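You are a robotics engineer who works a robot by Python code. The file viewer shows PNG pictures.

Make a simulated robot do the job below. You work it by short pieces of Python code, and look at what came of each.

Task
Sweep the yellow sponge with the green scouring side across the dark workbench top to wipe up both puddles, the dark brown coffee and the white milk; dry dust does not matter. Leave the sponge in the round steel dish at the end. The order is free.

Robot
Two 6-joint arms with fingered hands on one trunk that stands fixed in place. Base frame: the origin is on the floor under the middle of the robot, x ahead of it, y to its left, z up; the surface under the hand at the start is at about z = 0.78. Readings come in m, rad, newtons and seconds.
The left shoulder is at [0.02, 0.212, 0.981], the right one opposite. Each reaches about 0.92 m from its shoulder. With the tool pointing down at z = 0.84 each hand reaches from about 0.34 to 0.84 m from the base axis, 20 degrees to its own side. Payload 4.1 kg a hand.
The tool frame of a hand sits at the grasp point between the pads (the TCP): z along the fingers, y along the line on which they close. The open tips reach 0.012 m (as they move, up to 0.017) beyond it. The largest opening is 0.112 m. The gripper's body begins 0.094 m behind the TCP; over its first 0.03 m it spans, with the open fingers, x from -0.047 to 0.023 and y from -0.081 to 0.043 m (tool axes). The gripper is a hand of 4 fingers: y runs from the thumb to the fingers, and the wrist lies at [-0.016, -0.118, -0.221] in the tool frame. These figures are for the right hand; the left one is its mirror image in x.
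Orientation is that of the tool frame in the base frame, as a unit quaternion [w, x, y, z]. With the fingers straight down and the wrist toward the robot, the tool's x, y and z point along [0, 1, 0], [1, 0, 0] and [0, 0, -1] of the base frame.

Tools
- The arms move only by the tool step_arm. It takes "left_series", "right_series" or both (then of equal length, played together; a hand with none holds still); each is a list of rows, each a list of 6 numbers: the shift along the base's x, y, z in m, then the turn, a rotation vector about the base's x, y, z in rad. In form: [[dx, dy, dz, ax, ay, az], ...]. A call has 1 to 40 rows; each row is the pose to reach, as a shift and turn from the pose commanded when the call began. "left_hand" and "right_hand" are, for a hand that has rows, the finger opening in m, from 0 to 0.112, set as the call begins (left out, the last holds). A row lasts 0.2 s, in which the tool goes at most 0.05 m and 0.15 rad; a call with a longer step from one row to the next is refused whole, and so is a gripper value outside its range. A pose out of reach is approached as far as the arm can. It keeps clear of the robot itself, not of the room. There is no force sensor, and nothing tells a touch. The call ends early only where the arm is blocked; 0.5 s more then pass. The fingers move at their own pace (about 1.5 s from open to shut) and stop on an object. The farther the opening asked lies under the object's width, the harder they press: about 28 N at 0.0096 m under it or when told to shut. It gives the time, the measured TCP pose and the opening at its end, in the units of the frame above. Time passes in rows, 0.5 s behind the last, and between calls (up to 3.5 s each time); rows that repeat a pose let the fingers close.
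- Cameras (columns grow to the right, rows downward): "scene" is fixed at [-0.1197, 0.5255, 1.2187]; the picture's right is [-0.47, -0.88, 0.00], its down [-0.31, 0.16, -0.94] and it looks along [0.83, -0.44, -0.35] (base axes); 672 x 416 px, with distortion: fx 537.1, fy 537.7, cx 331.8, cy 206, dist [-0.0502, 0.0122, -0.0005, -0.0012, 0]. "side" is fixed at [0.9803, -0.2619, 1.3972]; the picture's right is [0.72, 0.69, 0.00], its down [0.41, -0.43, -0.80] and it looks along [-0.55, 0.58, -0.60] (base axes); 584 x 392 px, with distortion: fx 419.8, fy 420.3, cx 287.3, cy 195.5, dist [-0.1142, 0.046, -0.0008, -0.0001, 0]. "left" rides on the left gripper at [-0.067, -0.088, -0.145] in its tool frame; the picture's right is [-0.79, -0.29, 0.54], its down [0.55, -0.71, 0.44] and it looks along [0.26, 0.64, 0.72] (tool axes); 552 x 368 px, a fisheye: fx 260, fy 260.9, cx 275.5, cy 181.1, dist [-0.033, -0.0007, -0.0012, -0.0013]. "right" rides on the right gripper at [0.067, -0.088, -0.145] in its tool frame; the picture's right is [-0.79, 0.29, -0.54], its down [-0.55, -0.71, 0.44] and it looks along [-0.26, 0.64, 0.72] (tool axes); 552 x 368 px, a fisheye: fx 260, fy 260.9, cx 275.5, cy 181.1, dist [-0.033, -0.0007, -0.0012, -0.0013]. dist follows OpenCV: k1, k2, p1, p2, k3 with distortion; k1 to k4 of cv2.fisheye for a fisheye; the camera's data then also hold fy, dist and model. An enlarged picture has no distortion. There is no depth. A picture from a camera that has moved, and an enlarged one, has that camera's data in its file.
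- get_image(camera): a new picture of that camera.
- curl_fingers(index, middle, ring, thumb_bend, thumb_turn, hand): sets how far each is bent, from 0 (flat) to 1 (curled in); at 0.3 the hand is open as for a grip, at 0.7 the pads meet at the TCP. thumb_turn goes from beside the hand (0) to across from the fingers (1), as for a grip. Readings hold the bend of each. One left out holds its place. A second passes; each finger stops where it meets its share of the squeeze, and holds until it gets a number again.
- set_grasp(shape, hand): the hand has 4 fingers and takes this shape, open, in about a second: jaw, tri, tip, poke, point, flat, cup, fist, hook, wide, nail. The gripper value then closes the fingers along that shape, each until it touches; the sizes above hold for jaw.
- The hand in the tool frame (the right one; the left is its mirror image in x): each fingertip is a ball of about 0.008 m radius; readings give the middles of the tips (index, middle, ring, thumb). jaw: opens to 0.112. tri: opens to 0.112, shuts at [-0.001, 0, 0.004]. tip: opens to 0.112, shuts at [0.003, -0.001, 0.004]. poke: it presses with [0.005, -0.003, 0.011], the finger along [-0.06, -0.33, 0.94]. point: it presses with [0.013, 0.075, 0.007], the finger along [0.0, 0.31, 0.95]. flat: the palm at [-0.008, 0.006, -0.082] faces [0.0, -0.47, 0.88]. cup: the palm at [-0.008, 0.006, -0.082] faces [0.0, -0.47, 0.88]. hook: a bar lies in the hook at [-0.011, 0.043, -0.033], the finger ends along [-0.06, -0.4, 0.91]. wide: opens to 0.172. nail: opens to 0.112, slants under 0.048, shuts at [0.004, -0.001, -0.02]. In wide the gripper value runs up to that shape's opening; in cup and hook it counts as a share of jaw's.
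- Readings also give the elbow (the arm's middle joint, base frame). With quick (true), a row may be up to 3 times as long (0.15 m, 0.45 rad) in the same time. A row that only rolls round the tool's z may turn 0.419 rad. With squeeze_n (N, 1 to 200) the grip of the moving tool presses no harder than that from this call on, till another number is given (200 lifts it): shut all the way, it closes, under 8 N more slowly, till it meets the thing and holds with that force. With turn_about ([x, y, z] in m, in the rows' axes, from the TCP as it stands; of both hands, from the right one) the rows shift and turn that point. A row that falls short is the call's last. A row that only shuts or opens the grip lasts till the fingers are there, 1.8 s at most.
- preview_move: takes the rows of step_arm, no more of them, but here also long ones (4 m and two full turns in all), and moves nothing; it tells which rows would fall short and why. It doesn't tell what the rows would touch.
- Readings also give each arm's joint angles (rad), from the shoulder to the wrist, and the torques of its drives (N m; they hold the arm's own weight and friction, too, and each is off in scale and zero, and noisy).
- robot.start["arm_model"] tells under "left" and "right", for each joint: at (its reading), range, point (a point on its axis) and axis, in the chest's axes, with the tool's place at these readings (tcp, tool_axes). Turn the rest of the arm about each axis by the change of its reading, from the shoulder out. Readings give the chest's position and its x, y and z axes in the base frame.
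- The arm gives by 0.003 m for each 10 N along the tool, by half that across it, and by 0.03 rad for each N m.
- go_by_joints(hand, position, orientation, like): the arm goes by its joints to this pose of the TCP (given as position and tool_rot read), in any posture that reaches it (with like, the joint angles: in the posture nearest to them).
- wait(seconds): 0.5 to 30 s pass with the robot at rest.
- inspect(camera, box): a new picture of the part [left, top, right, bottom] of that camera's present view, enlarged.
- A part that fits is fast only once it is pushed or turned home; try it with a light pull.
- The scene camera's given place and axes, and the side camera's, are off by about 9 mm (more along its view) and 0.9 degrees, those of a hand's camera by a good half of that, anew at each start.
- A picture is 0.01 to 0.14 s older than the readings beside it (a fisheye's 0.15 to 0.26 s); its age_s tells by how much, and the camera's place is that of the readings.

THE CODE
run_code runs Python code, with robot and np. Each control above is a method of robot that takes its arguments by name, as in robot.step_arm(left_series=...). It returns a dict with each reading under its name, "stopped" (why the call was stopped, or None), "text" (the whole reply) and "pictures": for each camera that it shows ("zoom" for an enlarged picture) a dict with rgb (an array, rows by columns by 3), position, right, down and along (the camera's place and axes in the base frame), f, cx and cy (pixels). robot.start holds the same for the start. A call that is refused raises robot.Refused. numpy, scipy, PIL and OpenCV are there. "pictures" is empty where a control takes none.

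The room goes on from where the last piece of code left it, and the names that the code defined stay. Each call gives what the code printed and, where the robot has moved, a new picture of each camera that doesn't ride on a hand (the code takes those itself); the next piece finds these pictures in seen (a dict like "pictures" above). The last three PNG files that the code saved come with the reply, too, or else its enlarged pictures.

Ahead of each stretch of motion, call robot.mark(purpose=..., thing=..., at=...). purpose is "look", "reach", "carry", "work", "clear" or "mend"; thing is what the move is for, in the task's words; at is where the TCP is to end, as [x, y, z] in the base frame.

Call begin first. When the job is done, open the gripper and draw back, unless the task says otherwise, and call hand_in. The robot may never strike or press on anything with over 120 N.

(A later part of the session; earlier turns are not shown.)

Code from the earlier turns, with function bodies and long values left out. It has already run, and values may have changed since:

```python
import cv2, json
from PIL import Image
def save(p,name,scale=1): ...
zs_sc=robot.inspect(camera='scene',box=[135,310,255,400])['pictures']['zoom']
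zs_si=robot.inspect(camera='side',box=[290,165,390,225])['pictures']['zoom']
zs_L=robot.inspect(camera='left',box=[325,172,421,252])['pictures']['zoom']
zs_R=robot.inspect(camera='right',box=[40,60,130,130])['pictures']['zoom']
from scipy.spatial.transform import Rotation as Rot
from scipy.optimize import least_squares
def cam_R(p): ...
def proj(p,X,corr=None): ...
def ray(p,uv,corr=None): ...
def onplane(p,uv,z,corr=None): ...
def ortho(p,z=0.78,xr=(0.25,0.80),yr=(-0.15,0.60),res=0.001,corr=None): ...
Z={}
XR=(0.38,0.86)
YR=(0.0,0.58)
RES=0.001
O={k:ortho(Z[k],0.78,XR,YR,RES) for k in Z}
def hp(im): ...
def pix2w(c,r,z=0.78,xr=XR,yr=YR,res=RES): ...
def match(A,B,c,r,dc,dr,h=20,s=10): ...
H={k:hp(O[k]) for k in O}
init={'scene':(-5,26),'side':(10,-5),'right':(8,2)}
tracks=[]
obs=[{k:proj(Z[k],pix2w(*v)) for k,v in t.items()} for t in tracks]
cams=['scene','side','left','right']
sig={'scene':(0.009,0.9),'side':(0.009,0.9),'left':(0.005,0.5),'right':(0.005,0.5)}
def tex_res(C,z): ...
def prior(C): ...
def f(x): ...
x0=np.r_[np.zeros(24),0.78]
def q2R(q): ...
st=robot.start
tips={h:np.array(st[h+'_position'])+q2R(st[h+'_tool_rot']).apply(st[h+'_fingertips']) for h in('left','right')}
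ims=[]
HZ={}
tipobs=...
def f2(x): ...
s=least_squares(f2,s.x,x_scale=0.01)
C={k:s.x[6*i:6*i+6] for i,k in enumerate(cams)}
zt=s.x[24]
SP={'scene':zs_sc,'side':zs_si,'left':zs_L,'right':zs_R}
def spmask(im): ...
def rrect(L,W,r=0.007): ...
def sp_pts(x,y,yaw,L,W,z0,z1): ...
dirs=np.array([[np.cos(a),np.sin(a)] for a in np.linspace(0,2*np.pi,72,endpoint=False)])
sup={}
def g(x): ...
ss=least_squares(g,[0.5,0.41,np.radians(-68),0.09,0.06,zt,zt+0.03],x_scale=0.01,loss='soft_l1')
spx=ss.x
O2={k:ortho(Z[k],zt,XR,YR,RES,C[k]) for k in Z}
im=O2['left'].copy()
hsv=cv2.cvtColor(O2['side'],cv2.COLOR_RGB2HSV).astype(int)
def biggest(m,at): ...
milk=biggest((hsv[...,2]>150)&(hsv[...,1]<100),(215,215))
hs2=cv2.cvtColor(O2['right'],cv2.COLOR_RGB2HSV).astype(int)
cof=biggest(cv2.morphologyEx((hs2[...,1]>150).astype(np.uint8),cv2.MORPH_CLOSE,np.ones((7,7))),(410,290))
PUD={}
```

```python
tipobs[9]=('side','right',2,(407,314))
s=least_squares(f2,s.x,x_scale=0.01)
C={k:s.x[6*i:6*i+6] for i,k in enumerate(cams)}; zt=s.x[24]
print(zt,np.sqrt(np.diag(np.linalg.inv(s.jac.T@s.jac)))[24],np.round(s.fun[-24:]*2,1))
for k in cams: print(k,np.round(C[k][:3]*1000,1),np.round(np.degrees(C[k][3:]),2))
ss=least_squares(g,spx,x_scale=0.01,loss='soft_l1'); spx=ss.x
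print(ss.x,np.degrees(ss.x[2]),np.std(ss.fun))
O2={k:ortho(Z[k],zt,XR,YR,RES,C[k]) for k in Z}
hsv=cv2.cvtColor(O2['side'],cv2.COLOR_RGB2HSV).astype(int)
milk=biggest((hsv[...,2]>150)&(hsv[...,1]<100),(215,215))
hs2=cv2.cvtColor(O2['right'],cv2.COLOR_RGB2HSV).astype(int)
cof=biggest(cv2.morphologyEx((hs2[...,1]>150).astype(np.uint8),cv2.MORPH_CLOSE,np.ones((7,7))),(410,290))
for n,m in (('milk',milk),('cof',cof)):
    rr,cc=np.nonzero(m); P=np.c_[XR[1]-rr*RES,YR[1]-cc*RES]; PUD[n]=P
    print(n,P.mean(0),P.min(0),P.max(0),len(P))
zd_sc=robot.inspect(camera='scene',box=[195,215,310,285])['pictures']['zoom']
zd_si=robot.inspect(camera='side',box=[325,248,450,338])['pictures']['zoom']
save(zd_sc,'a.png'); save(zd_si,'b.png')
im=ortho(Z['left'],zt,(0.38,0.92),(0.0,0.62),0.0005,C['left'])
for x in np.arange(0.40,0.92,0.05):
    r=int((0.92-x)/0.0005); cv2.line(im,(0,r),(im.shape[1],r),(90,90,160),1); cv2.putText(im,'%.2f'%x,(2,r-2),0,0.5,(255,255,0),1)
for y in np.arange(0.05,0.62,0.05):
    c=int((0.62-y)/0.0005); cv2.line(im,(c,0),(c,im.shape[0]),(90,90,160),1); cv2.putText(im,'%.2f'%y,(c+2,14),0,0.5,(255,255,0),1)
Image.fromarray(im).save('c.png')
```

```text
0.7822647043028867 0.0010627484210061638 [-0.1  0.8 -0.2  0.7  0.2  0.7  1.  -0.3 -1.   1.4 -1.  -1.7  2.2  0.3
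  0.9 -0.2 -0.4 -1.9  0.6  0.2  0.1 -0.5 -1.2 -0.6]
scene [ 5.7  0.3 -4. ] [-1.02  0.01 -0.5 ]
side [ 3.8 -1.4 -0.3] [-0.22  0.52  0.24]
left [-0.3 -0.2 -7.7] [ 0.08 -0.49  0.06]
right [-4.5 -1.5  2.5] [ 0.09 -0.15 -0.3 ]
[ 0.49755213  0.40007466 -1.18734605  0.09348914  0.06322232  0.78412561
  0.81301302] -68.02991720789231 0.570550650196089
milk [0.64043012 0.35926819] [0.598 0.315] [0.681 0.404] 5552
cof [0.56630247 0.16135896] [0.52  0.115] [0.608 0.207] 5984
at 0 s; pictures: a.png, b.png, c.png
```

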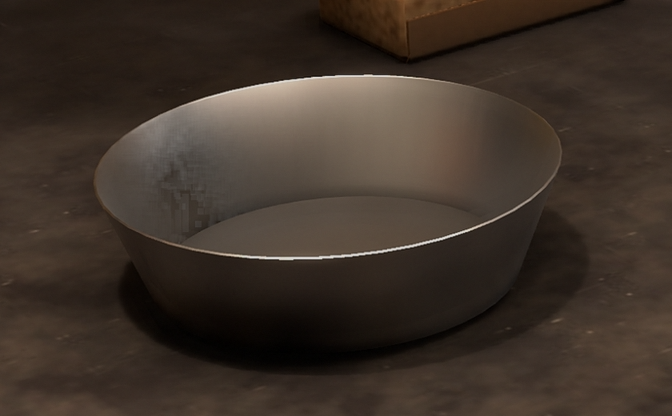

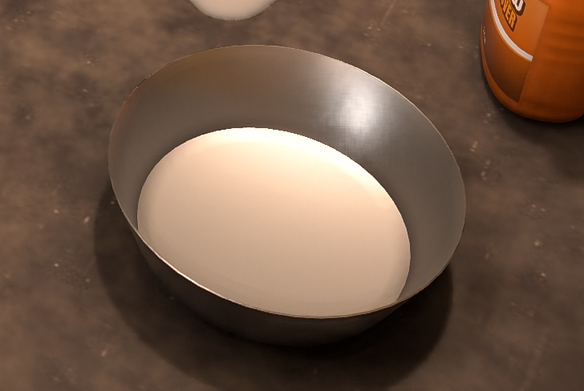

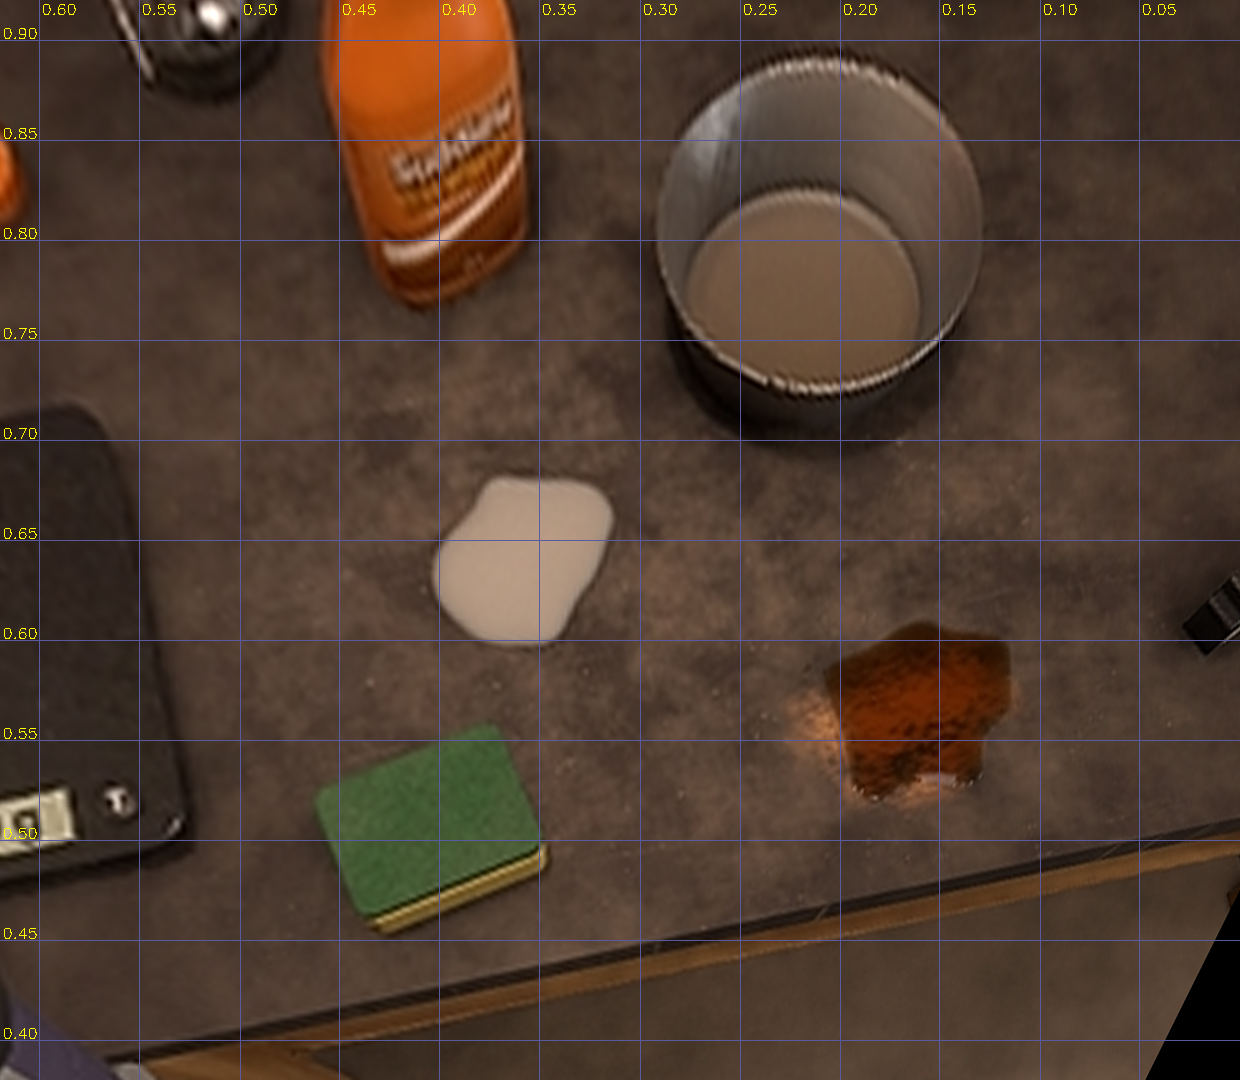

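```python
rim_sc=np.array([(94,185),(562,152),(360,75),(290,259),(200,101),(480,88),(150,240),(450,236),(520,205),(120,143)],float)
rim_si=np.array([(108,155),(250,44),(466,205),(320,317),(170,64),(380,80),(440,137),(430,281),(200,285),(140,238)],float)
flo_si=np.array([(137,215),(250,127),(411,250),(180,146),(330,151),(390,198)],float)
flo_sc=np.array([(350,196),(250,209),(440,203),(200,232)],float)
def dres(x):
    r=[]
    for p,k,uv in ((zd_sc,'scene',rim_sc),(zd_si,'side',rim_si)):
        P=onplane(p,uv,x[2],C[k]); r+=list(np.hypot(P[:,0]-x[0],P[:,1]-x[1])-x[3])
    for p,k,uv in ((zd_sc,'scene',flo_sc),(zd_si,'side',flo_si)):
        P=onplane(p,uv,x[4],C[k]); r+=list(np.hypot(P[:,0]-x[0],P[:,1]-x[1])-x[5])
    return np.array(r)*1000
ds=least_squares(dres,[0.765,0.22,0.82,0.075,0.785,0.058],x_scale=0.01); dish=ds.x
print('dish',dish,np.round(ds.fun,1))
def toolR(yaw):
    c,s_=np.cos(yaw),np.sin(yaw)
    return Rot.from_matrix(np.array([[-s_,c,0],[c,s_,0],[0,0,-1]]).T)
cmd={'p':np.array(st['left_position']),'R':q2R(st['left_tool_rot'])}
def rows_for(poses):
    return [list(map(float,np.r_[p-cmd['p'],(R*cmd['R'].inv()).as_rotvec()])) for p,R in poses]
yaw_g=spx[2]+np.pi/2
Rg=toolR(yaw_g)
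ZG=0.808
pg=np.array([spx[0],spx[1],ZG])-0.009*Rg.apply([1,0,0])
print(pg,np.degrees(yaw_g))
test=[(pg+[0,0,0.06],Rg),(pg,Rg),(np.array([0.69,0.36,ZG]),Rg),(np.array([0.53,0.17,ZG]),toolR(np.radians(10))),(np.array([0.53,0.115,ZG]),toolR(np.radians(10))),(np.array([0.62,0.135,ZG]),toolR(np.radians(10))),(np.array([0.65,0.18,0.88]),toolR(np.radians(5))),(np.array([0.765,0.21,0.88]),toolR(0)),(np.array([0.765,0.21,0.81]),toolR(0))]
r=robot.preview_move(left_series=rows_for(test)); print(r['text'])
```

```text
dish [0.76280429 0.21976717 0.82334151 0.07409118 0.78552408 0.05819151] [ 0.1  0.5  0.6  0.1 -1.1  0.9  1.4 -0.3 -0.5 -1.5 -0.2  0.8  0.5 -0.5
 -0.4  0.6 -0.4 -0.2 -0.7  0.1 -0.5  1.3  0.2 -0.7  0.   0.6  1.1 -0.5
 -1.8  0.2]
[0.50091923 0.39172824 0.808     ] 21.970082792107693
every row is in reach
left fingertips at the last pose, as now bent (base frame): [[0.827, 0.199, 0.806], [0.828, 0.222, 0.806], [0.828, 0.245, 0.81], [0.7, 0.211, 0.808]]
at 0 s; pictures: scene, side
```

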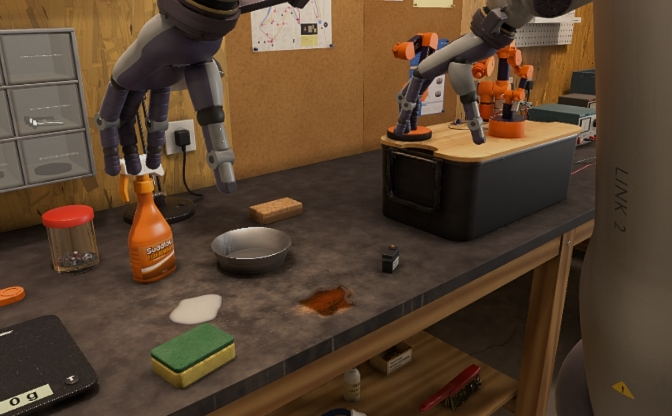

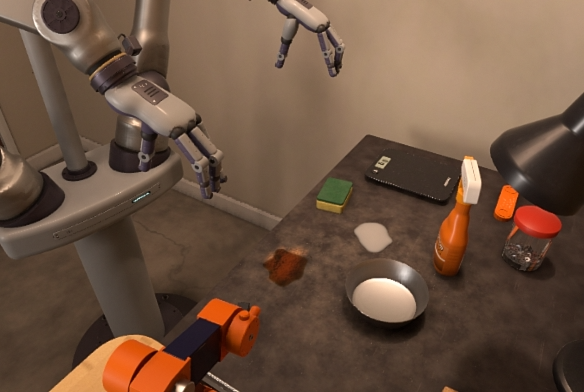

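```python
from scipy.spatial.transform import Slerp
last={}
def show(r):
    print('t',r['time'],'stopped',r['stopped'],'pos',r['left_position'],'cmd',np.round(cmd['p'],4),'rot',r['left_tool_rot'],'w',r['left_grip_width'])
    print(' tips',r['left_fingertips'],'bend',r['left_bend']); print(' tq',r['left_joint torques'],'q',r['left_joint angles'])
def run(poses,**kw):
    r=robot.step_arm(left_series=rows_for(poses),**kw)
    cmd['p']=np.array(poses[-1][0]); cmd['R']=poses[-1][1]
    last['r']=r; show(r); return r
def bez(P,t):
    P=[np.array(p,float) for p in P]
    while len(P)>1: P=[(1-t)*a+t*b for a,b in zip(P[:-1],P[1:])]
    return P[0]
def ease(t): return t*t*(3-2*t)
def curve(ctrl,R1,n,p0=None,R0=None):
    p0=cmd['p'] if p0 is None else p0; R0=cmd['R'] if R0 is None else R0
    sl=Slerp([0,1],Rot.concatenate([R0,R1]))
    return [(bez([p0]+list(ctrl),ease(t)),sl(ease(t))) for t in np.linspace(0,1,n+1)[1:]]
path=curve([pg+[0,0,0.17],pg+[0,0,0.08],pg],Rg,13)
print(max(np.linalg.norm(a[0]-b[0]) for a,b in zip(path[:-1],path[1:])))
robot.mark(purpose='reach',thing='yellow sponge',at=list(map(float,pg)))
r=run(path,left_hand=0.094)
a=robot.inspect(camera='scene',box=[110,270,290,405])['pictures']['zoom']; b=robot.inspect(camera='side',box=[270,140,410,235])['pictures']['zoom']
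save(a,'a.png'); save(b,'b.png'); save(robot.get_image(camera='left')['pictures']['left'],'c.png',1.5)
```

```text
0.035804703526813225
t 3.0 stopped None pos [0.498, 0.3926, 0.8072] cmd [0.5009 0.3917 0.808 ] rot [-0.002, 0.558, 0.83, 0.001] w 0.0935
 tips [[-0.011, 0.0535, 0.0039], [0.0107, 0.0548, 0.0044], [0.0332, 0.0551, 0.0001], [0.0001, -0.056, 0.0024]] bend [0.37, 0.36, 0.36, 0.36, 0.98]
 tq [-4.38, -15.96, 0.43, -3.43, -0.13, 0.61, -0.12] q [0.473, 0.454, 0.0, 2.225, -2.651, 0.398, 2.407]
at 3 s; pictures: scene, side, a.png, b.png, c.png
```

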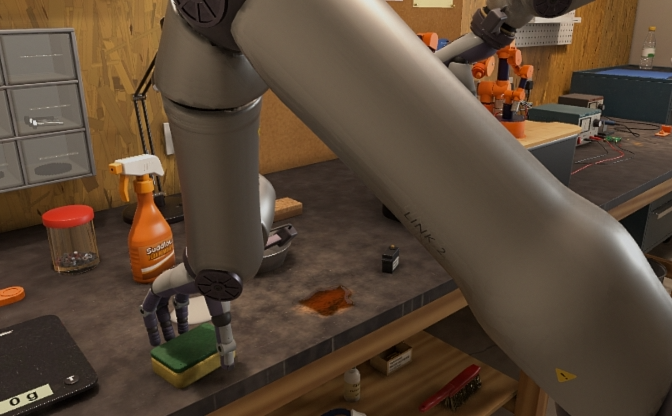

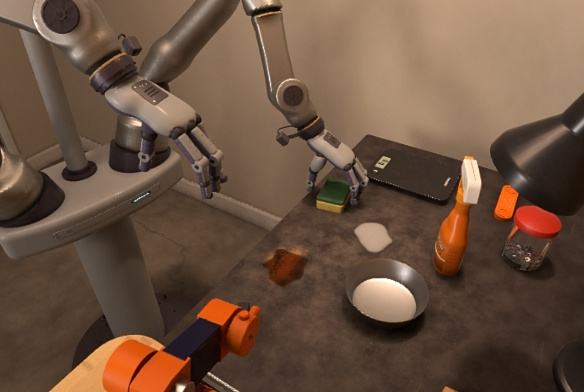

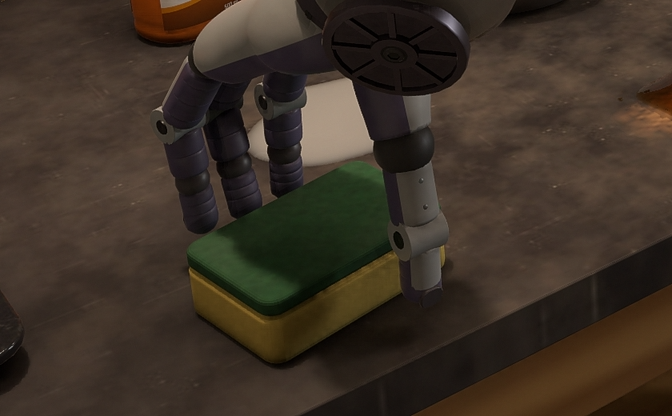

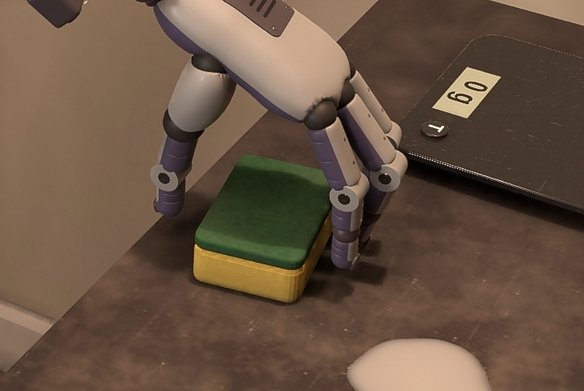

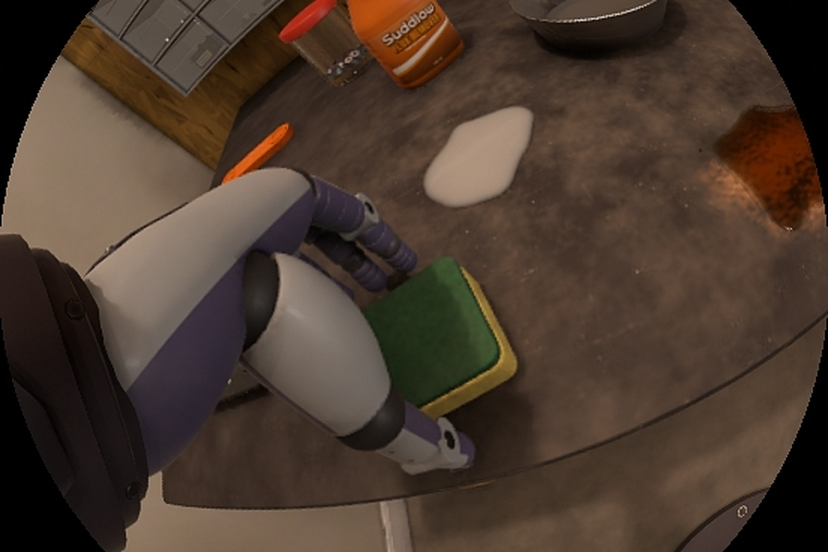

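```python
pg2=pg.copy(); pg2[2]=0.8035
robot.mark(purpose='reach',thing='yellow sponge',at=list(map(float,pg2)))
r=run([(pg2,Rg)]*5,left_hand=0.0,squeeze_n=16)
def look(sbox,dbox):
    a=robot.inspect(camera='scene',box=sbox)['pictures']['zoom']; b=robot.inspect(camera='side',box=dbox)['pictures']['zoom']
    g_=robot.get_image(camera='left'); c=g_['pictures']['left']
    save(a,'a.png',1.3); save(b,'b.png',1.3); save(c,'c.png',1.5)
    print({k:v for k,v in g_.items() if k in('time','left_position','left_tool_rot','left_grip_width')})
    return a,b,c
a,b,c=look([125,290,275,400],[285,155,395,228])
```

```text
t 4.4 stopped None pos [0.4986, 0.392, 0.8035] cmd [0.5009 0.3917 0.8035] rot [-0.002, 0.558, 0.83, 0.001] w 0.0608
 tips [[-0.009, 0.0328, 0.0039], [0.0103, 0.0361, 0.004], [0.0317, 0.036, -0.0001], [-0.0001, -0.0415, 0.0037]] bend [0.52, 0.5, 0.5, 0.46, 0.99]
 tq [-4.46, -16.19, 0.27, -3.12, -0.13, 0.75, -0.08] q [0.478, 0.463, 0.0, 2.224, -2.669, 0.403, 2.421]
{}
at 5 s; pictures: scene, side, a.png, b.png, c.png
```

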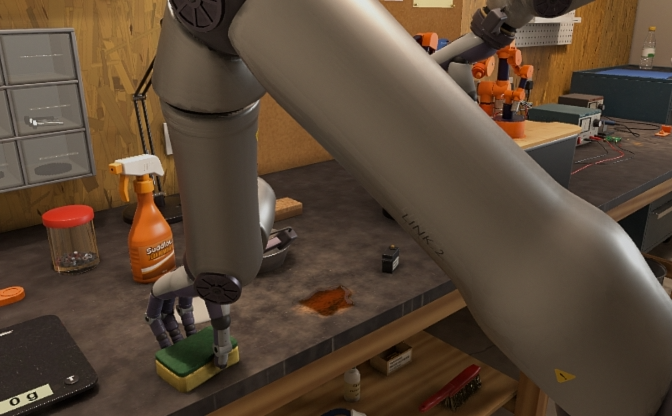

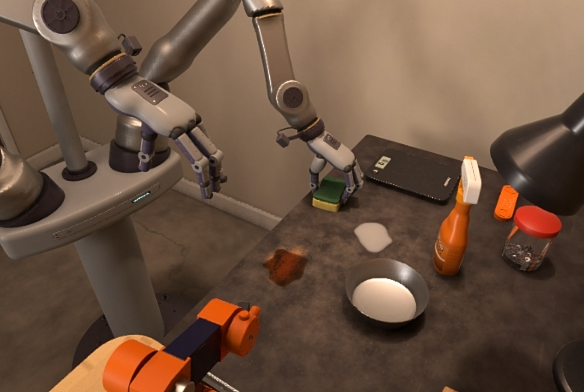

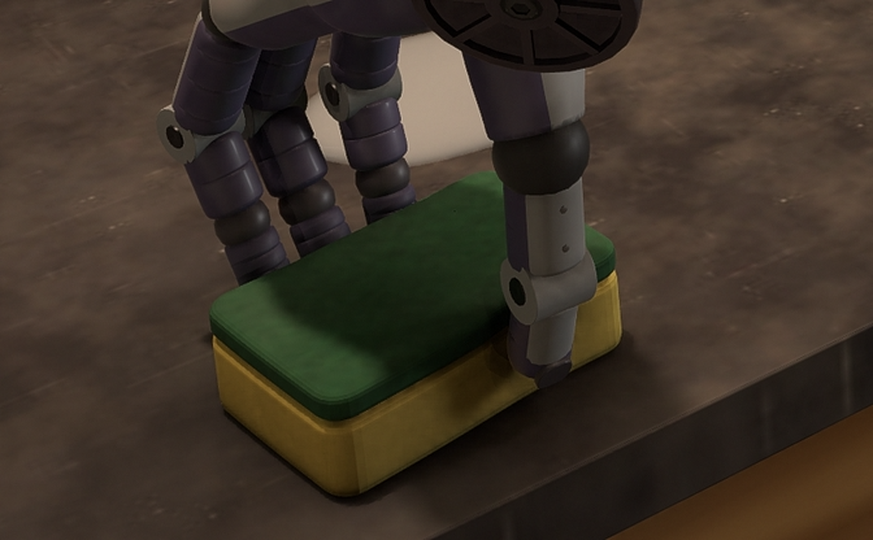

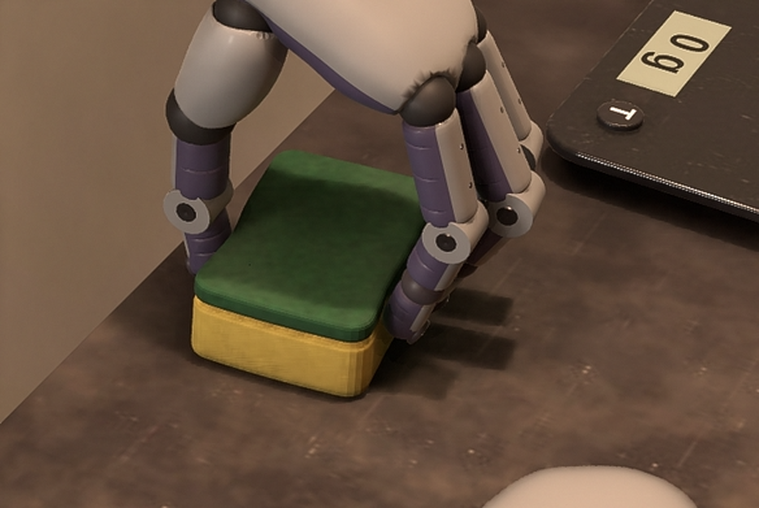

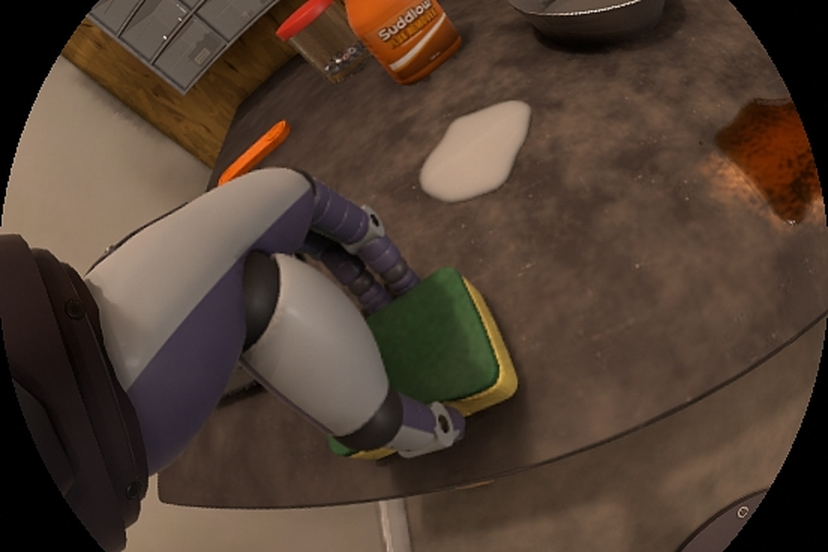

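```python
SL,SW,SH=0.0935,0.0632,0.029
def box_pts(x):
    P=rrect(SL,SW); P=np.vstack([np.c_[P,np.full(len(P),-SH/2)],np.c_[P,np.full(len(P),SH/2)]])
    return (Rot.from_rotvec([x[4],x[5],0])*Rot.from_euler('z',x[3])).apply(P)+x[:3]
def spmask2(im):
    hsv=cv2.cvtColor(im,cv2.COLOR_RGB2HSV).astype(int)
    green=(hsv[...,0]>33)&(hsv[...,0]<85)&(hsv[...,1]>70)&(hsv[...,2]>12)
    yel=(hsv[...,0]>=19)&(hsv[...,0]<=33)&(hsv[...,1]>140)&(hsv[...,2]>50)
    m=cv2.morphologyEx((green|yel).astype(np.uint8),cv2.MORPH_CLOSE,np.ones((7,7)))
    m=cv2.morphologyEx(m,cv2.MORPH_OPEN,np.ones((5,5)))
    n,lab,stt,_=cv2.connectedComponentsWithStats(m)
    keep=[i for i in range(1,n) if stt[i,4]>0.05*stt[1:,4].max()]
    return np.isin(lab,keep)
def fit_sponge(pics,x0):
    sp={}
    for k,p in pics.items():
        ys,xs=np.nonzero(spmask2(p['rgb'])); sp[k]=(np.c_[xs,ys]@dirs.T).max(0)
    def gg(x):
        P=box_pts(x); return np.concatenate([((proj(p,P,C[k])@dirs.T).max(0)-sp[k])/p['f']*np.linalg.norm(P[0]-p['position'])*1000 for k,p in pics.items()])
    s_=least_squares(gg,x0,x_scale=0.01,loss='cauchy',f_scale=0.7)
    return s_.x,np.median(abs(s_.fun))
x_before,e=fit_sponge({'scene':zs_sc,'side':zs_si},[spx[0],spx[1],0.7985,spx[2],0,0]); print(x_before,np.degrees(x_before[3:]),e)
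x_now,e=fit_sponge({'scene':a,'side':b},x_before); print(x_now,np.degrees(x_now[3:]),e)
Rm=q2R(r['left_tool_rot']); off=Rm.inv().apply(x_now[:3]-np.array(r['left_position'])); print('in tool',off)
yawm=np.arctan2(*Rm.apply([0,1,0])[[1,0]]); print(np.degrees(yawm),np.degrees(x_now[3]+np.pi/2))
for n in PUD:
  for yw in (22,12,5):
    u=np.array([np.cos(np.radians(yw)),np.sin(np.radians(yw))]); v=np.array([-u[1],u[0]])
    d=PUD[n]-PUD[n].mean(0); print(n,yw,np.round([(d@u).min(),(d@u).max(),(d@v).min(),(d@v).max()],3))
```

```text
[ 4.98237090e-01  4.00217372e-01  7.98548062e-01 -1.19049828e+00
  2.71438322e-03 -8.40762295e-04] [-6.82105268e+01  1.55522703e-01 -4.81721311e-02] 0.13821982095814928
[ 0.49013182  0.39888195  0.79901742 -1.23217722  0.00295302  0.00177231] [-70.59855442   0.16919585   0.10154578] 0.34736788685912146
in tool [ 0.00954915 -0.00524176  0.00452797]
22.17504748214079 19.401445582587026
milk 22 [-0.043  0.042 -0.05   0.046]
milk 12 [-0.044  0.042 -0.048  0.045]
milk 5 [-0.043  0.041 -0.046  0.045]
cof 22 [-0.043  0.039 -0.052  0.045]
cof 12 [-0.041  0.041 -0.05   0.046]
cof 5 [-0.044  0.042 -0.047  0.045]
at 5 s; pictures: none, as the robot has not moved
```

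```python
ZC=0.8035; ZW=ZC-0.0025
OFF=np.array([0.0095,-0.005,0])
def tcp_for(name,u_,v_,z,yaw):
    R=toolR(yaw); u=np.array([np.cos(yaw),np.sin(yaw)]); v=np.array([-u[1],u[0]])
    c=PUD[name].mean(0)+u_*u+v_*v
    return np.r_[c,z]-R.apply(OFF),R
ym=np.radians(22)
pA,RA=tcp_for('milk',-0.078,0.019,ZW,ym)
p0=cmd['p'].copy()
hop=curve([p0+[0,0,0.025],pA+[0,0,0.028],pA],RA,7)
robot.mark(purpose='carry',thing='yellow sponge to the milk puddle',at=list(map(float,pA)))
r=run(hop)
pB,_=tcp_for('milk',0.042,0.019,ZW,ym)
robot.mark(purpose='work',thing='wipe up the white milk',at=list(map(float,pB)))
r=run(curve([pB],RA,10))
a,b,c=look([130,235,310,365],[320,175,460,270])
```

```text
t 7.0 stopped None pos [0.5698, 0.3403, 0.8028] cmd [0.5692 0.3407 0.801 ] rot [-0.002, 0.558, 0.83, 0.001] w 0.0201
 tips [[-0.0069, 0.0005, 0.0034], [0.0108, 0.0031, 0.0042], [0.0296, 0.0041, 0.0011], [-0.0007, -0.0439, 0.0038]] bend [0.71, 0.71, 0.71, 0.55, 0.99]
 tq [-5.66, -15.37, 0.29, -2.78, -0.39, 0.43, -0.03] q [0.272, 0.595, 0.0, 2.079, -2.304, 0.449, 2.222]
t 9.6 stopped None pos [0.6781, 0.3863, 0.8026] cmd [0.6804 0.3857 0.801 ] rot [-0.001, 0.558, 0.83, -0.001] w 0.0069
 tips [[-0.0061, -0.0024, 0.0024], [0.0114, -0.0016, 0.0041], [0.0292, 0.0032, 0.0011], [-0.0018, -0.0363, 0.0031]] bend [0.72, 0.73, 0.71, 0.55, 0.99]
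 tq [-6.47, -19.01, 0.53, -5.11, -0.5, 0.19, -0.12] q [0.229, 0.806, 0.0, 1.595, -1.653, 0.356, 1.559]
{}
at 10 s; pictures: scene, side, a.png, b.png, c.png
```

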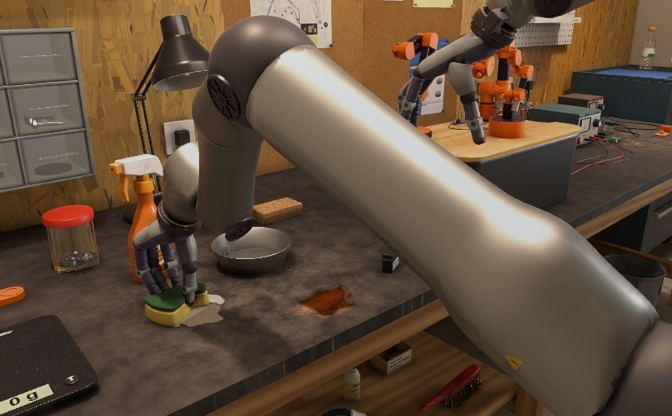

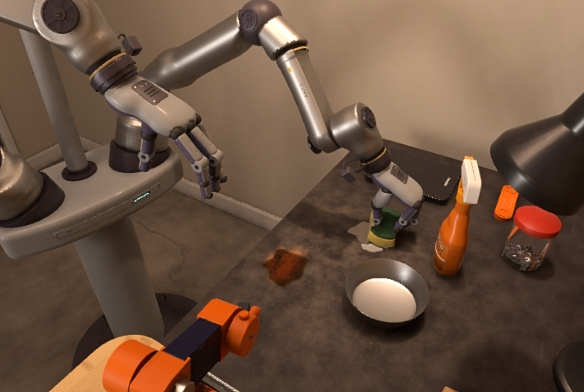

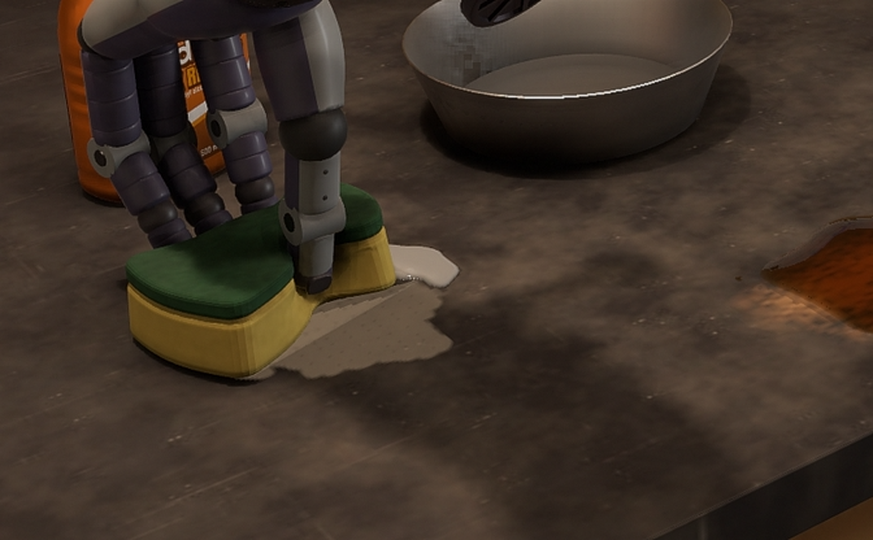

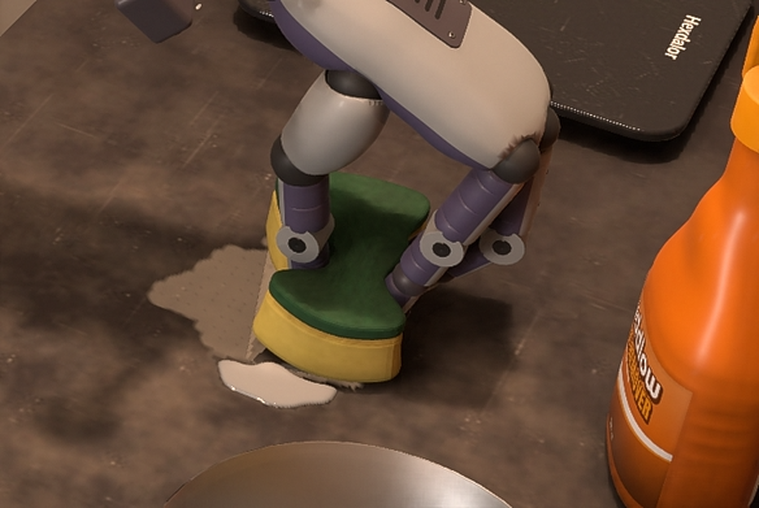

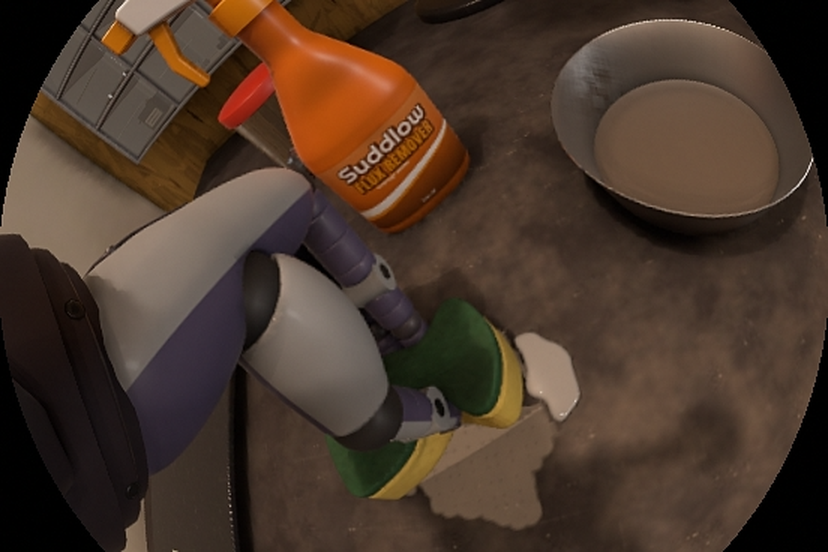

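```python
a=robot.inspect(camera='scene',box=[135,272,245,340])['pictures']['zoom']; b=robot.inspect(camera='side',box=[335,200,432,265])['pictures']['zoom']
c=robot.inspect(camera='left',box=[220,170,410,360])['pictures']['zoom']
save(a,'a.png',1.5); save(b,'b.png',1.5); save(c,'c.png',1.5)
x_now,e=fit_sponge({'scene':a,'side':b},[0.66,0.39,0.799,-1.2,0,0]); print(x_now,np.degrees(x_now[3:]),e)
Rm=q2R(r['left_tool_rot']); off=Rm.inv().apply(x_now[:3]-np.array(r['left_position'])); print('in tool',off)
```

```text
[ 0.64666407  0.38277978  0.80019053 -1.13850766 -0.04088086  0.05850115] [-65.23168368  -2.34230061   3.35186923] 1.2711189067397326
in tool [ 0.00860388 -0.03043263  0.00249862]
at 10 s; pictures: a.png, b.png, c.png
```

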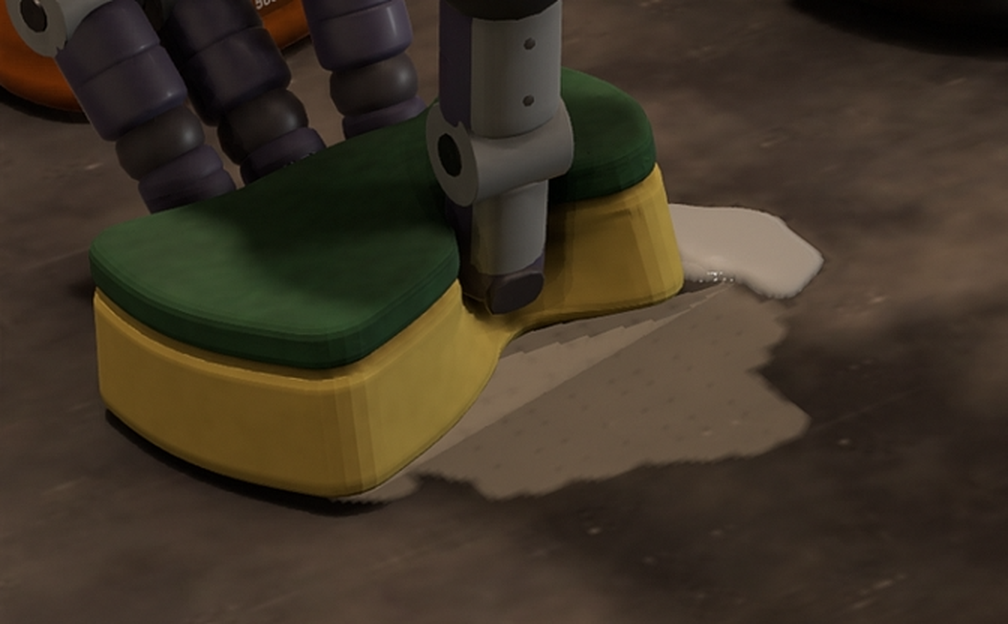

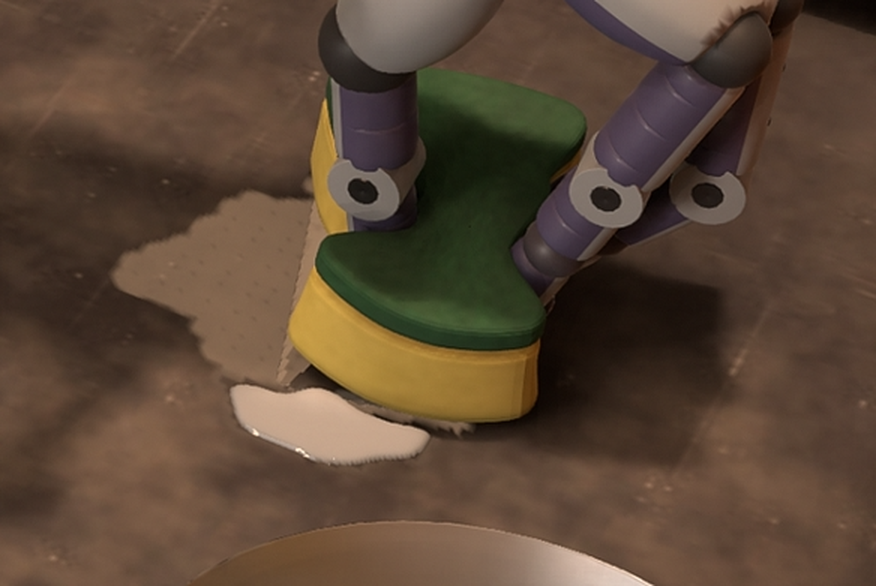

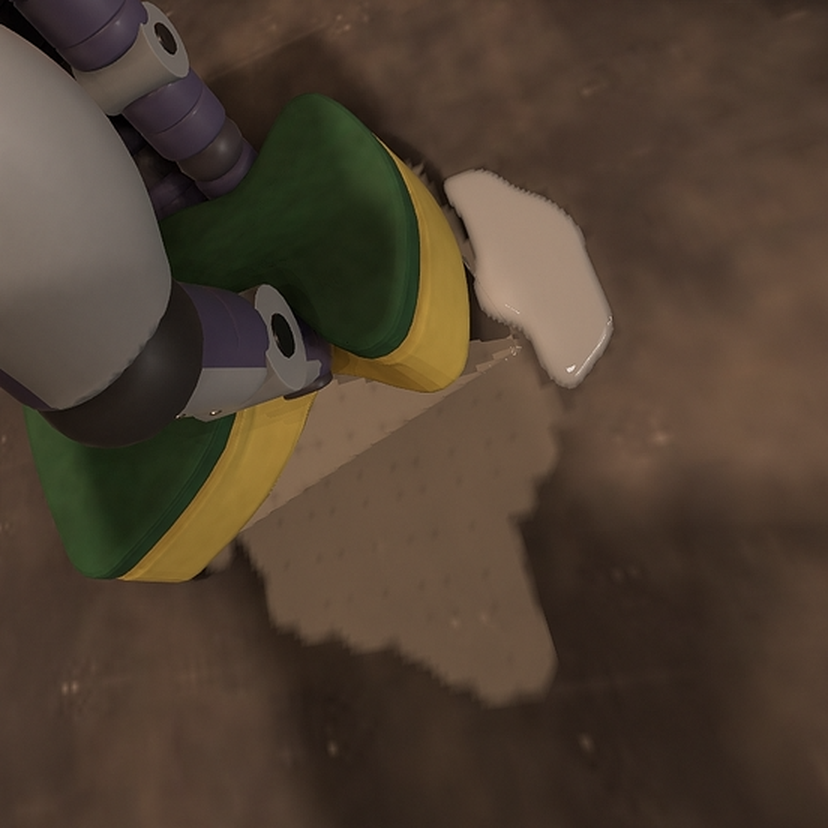

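```python
def spline_path(pts,speed,R0=None,R1=None,rad=0.015,ramp=0.5):
    """polyline from the commanded pose with rounded corners, sampled each 0.2 s"""
    P=[cmd['p']]+[np.array(p,float) for p in pts]
    dense=[P[0]]
    for i in range(1,len(P)-1):
        a_,b_,c_=P[i-1],P[i],P[i+1]
        l1=np.linalg.norm(b_-a_); l2=np.linalg.norm(c_-b_); d=min(rad,l1/2,l2/2)
        s0=b_+(a_-b_)/l1*d; s1=b_+(c_-b_)/l2*d
        dense+=[bez([s0,b_,s1],t) for t in np.linspace(0,1,12)]
    dense.append(P[-1]); D=np.array(dense)
    s_=np.r_[0,np.cumsum(np.linalg.norm(np.diff(D,axis=0),axis=1))]; Lt=s_[-1]
    n=int(np.ceil((Lt/speed+ramp)/0.2)); T=n*0.2; rp=min(ramp,T/2); v=Lt/(T-rp)
    def S(t): return 0.5*v*t*t/rp if t<rp else (Lt-0.5*v*(T-t)**2/rp if t>T-rp else v*(t-rp/2))
    R0=cmd['R']; R1=R0 if R1 is None else R1; sl=Slerp([0,1],Rot.concatenate([R0,R1]))
    out=[]
    for i in range(1,n+1):
        q=min(S(i*0.2),Lt); out.append((np.array([np.interp(q,s_,D[:,j]) for j in range(3)]),sl(min(1,q/Lt))))
    return out
M=lambda u,v,z=None: tcp_for('milk',u,v,ZW if z is None else z,ym)[0]
pts=[M(0.042,-0.025),M(-0.082,-0.025)]
robot.mark(purpose='work',thing='wipe up the white milk',at=list(map(float,pts[-1])))
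r=run(spline_path(pts,0.07),left_hand=0.040)
a,b,c=look([150,260,290,365],[320,185,440,265])
```

```text
t 13.1 stopped None pos [0.5825, 0.3006, 0.8012] cmd [0.582  0.2984 0.801 ] rot [0.0, 0.559, 0.829, 0.0] w 0.0392
 tips [[-0.0093, 0.031, 0.0052], [0.0109, 0.0311, 0.005], [0.0312, 0.0281, 0.0011], [-0.0011, -0.0274, 0.0043]] bend [0.53, 0.53, 0.56, 0.59, 1.0]
 tq [-5.34, -16.36, 0.51, -2.21, -0.11, 0.06, -0.16] q [0.176, 0.635, 0.0, 2.072, -2.225, 0.501, 2.229]
{}
at 13 s; pictures: scene, side, a.png, b.png, c.png
```

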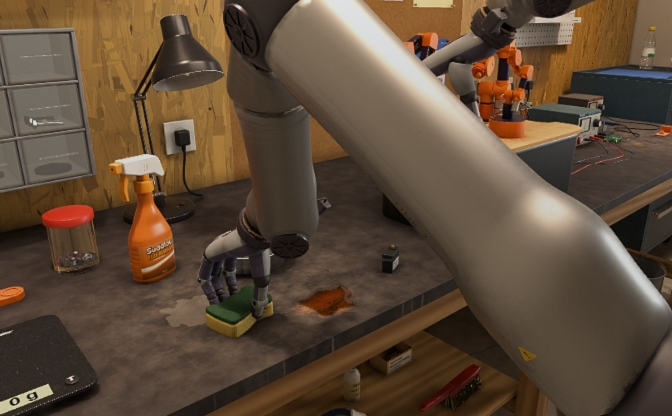

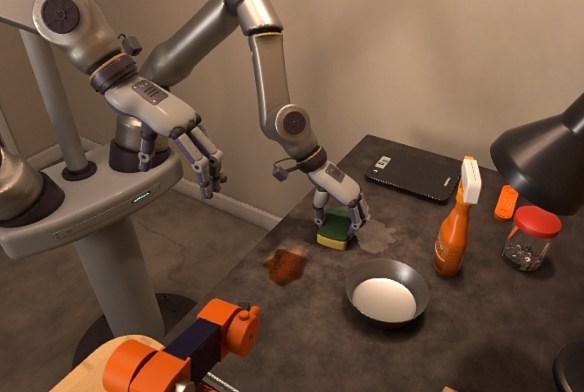

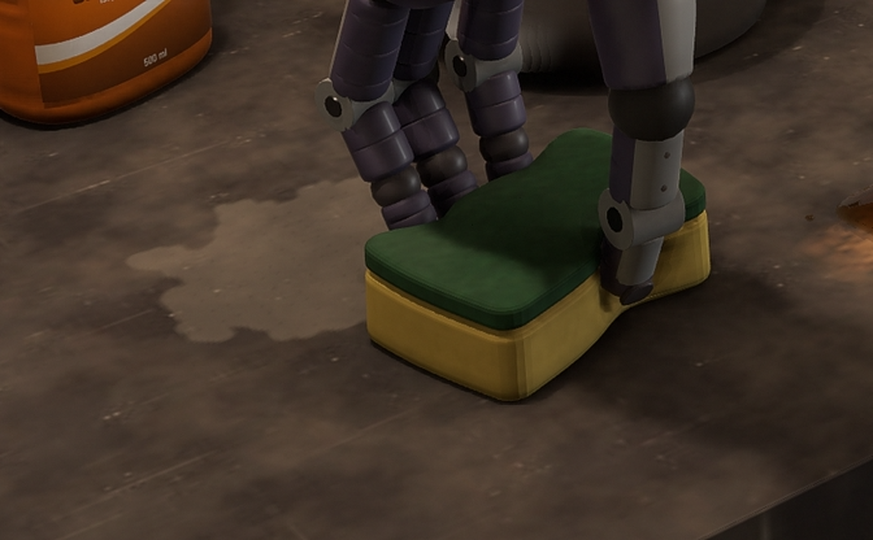

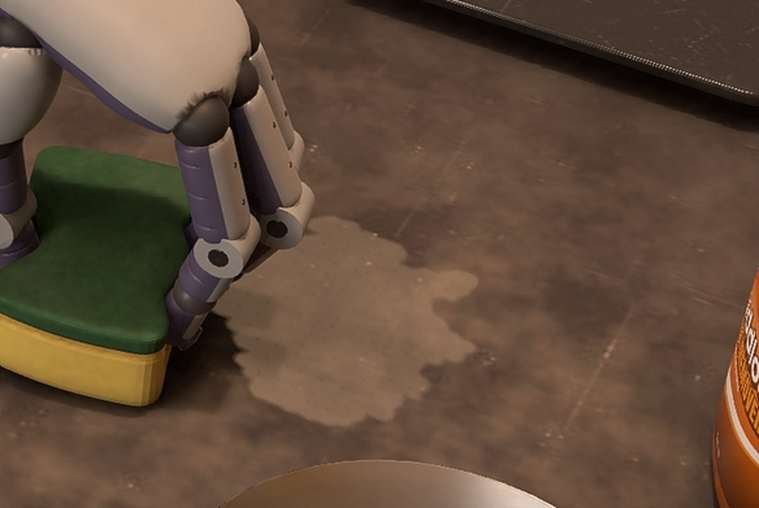

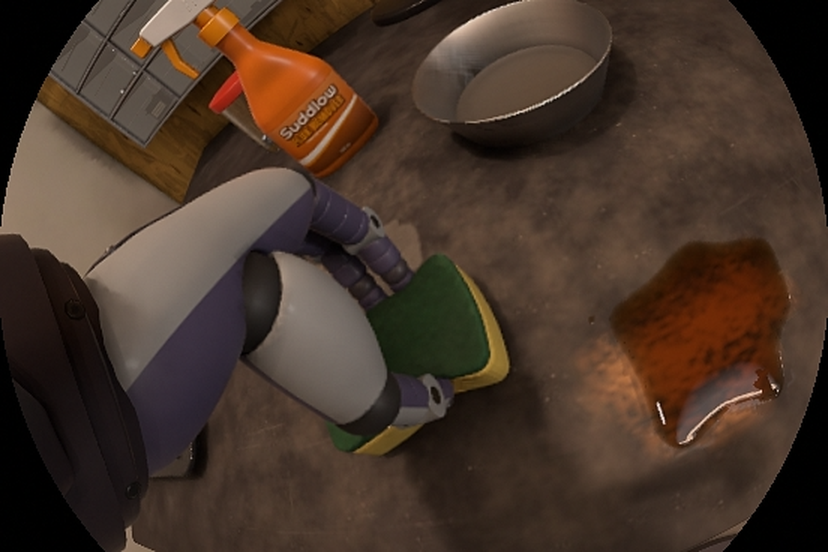

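```python
def grid(im,xr,yr,res,step=0.05):
    im=im.copy()
    for x in np.arange(np.ceil(xr[0]/step)*step,xr[1],step):
        r_=int((xr[1]-x)/res); cv2.line(im,(0,r_),(8,r_),(255,255,0),1); cv2.putText(im,'%.2f'%x,(10,r_+4),0,0.4,(255,255,0),1)
    for y in np.arange(np.ceil(yr[0]/step)*step,yr[1],step):
        c_=int((yr[1]-y)/res); cv2.line(im,(c_,0),(c_,8),(255,255,0),1); cv2.putText(im,'%.2f'%y,(c_-14,20),0,0.4,(255,255,0),1)
    return im
def gain(im,g_=1.6): return np.clip(im.astype(float)*g_,0,255).astype(np.uint8)
xr=(0.52,0.76); yr=(0.25,0.49); res=0.0005
ims=[grid(gain(ortho(p,zt,xr,yr,res,C[k])),xr,yr,res) for p,k in ((Z['side'],'side'),(b,'side'),(a,'scene'))]
Image.fromarray(np.hstack(ims)).save('a.png')
b2=robot.inspect(camera='side',box=[295,190,405,265])['pictures']['zoom']
x_now,e=fit_sponge({'scene':a,'side':b2},[0.575,0.305,0.799,-1.2,0,0]); print(x_now,np.degrees(x_now[3:]),e)
Rm=q2R(r['left_tool_rot']); off=Rm.inv().apply(x_now[:3]-np.array(r['left_position'])); print('in tool',off)
save(b2,'b.png',1.5)
```

```text
[ 0.57648993  0.30665049  0.79834272 -1.11151398 -0.02371903  0.01342923] [-63.68505994  -1.35900026   0.76943799] 0.6380722902250939
in tool [ 0.00786225 -0.0033037   0.00285728]
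at 13 s; pictures: a.png, b.png
```

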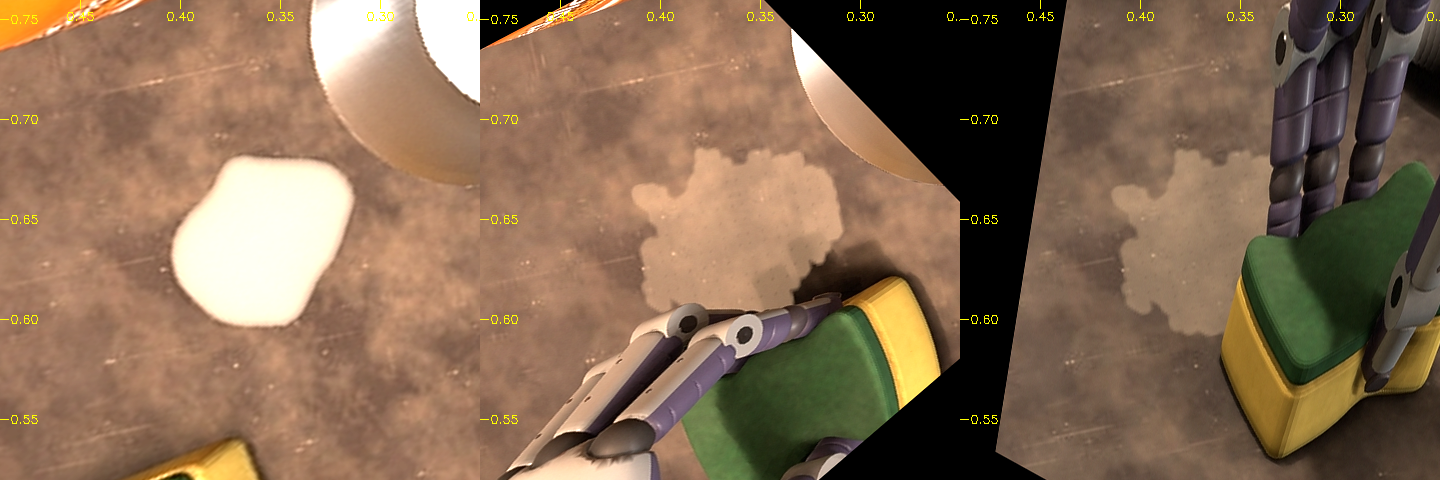

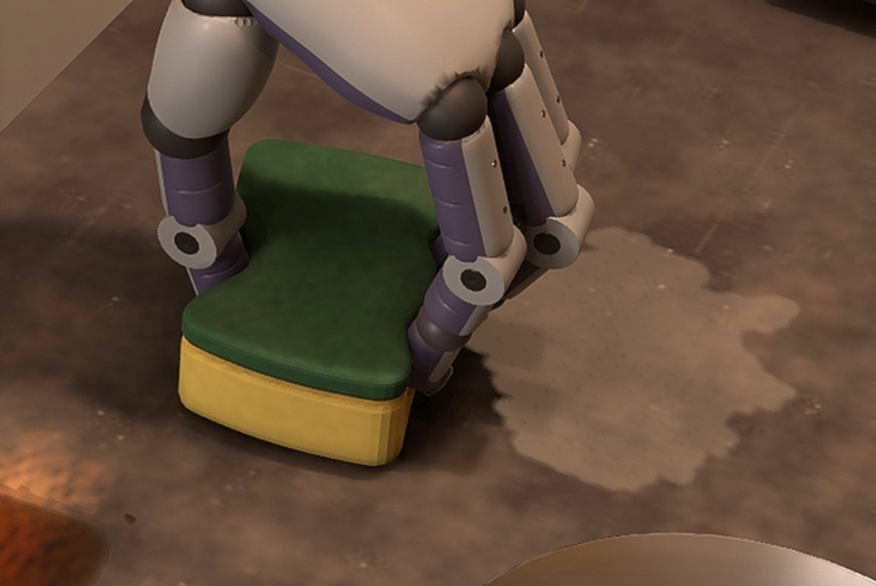

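```python
ZW=0.7995
OFF=np.array([0.008,-0.003,0])
pts=[M(-0.07,0.024),M(0.048,0.024),M(0.048,-0.022),M(-0.088,-0.022)]
robot.mark(purpose='work',thing='wipe up the white milk',at=list(map(float,pts[-1])))
path=spline_path(pts,0.08,rad=0.02); print(len(path))
r=run(path)
def report(xr,yr,sbox,dbox):
    a,b,c=look(sbox,dbox)
    ims=[grid(gain(ortho(p,zt,xr,yr,0.0005,C[k])),xr,yr,0.0005) for p,k in ((b,'side'),(a,'scene'))]
    Image.fromarray(np.hstack(ims)).save('c.png')
    return a,b,c
a,b,c=report((0.52,0.76),(0.25,0.49),[150,260,290,365],[305,185,425,265])
```

```text
24
t 18.4 stopped None pos [0.5717, 0.3006, 0.8023] cmd [0.5729 0.2996 0.7995] rot [0.0, 0.558, 0.83, 0.001] w 0.041
 tips [[-0.0089, 0.0317, 0.0042], [0.0109, 0.0311, 0.005], [0.0311, 0.026, 0.0009], [-0.0008, -0.0286, 0.0044]] bend [0.53, 0.53, 0.56, 0.57, 1.0]
 tq [-5.51, -15.31, 0.47, -2.68, -0.13, 0.12, -0.15] q [0.187, 0.618, 0.0, 2.107, -2.264, 0.51, 2.265]
{}
at 18 s; pictures: scene, side, a.png, b.png, c.png
```

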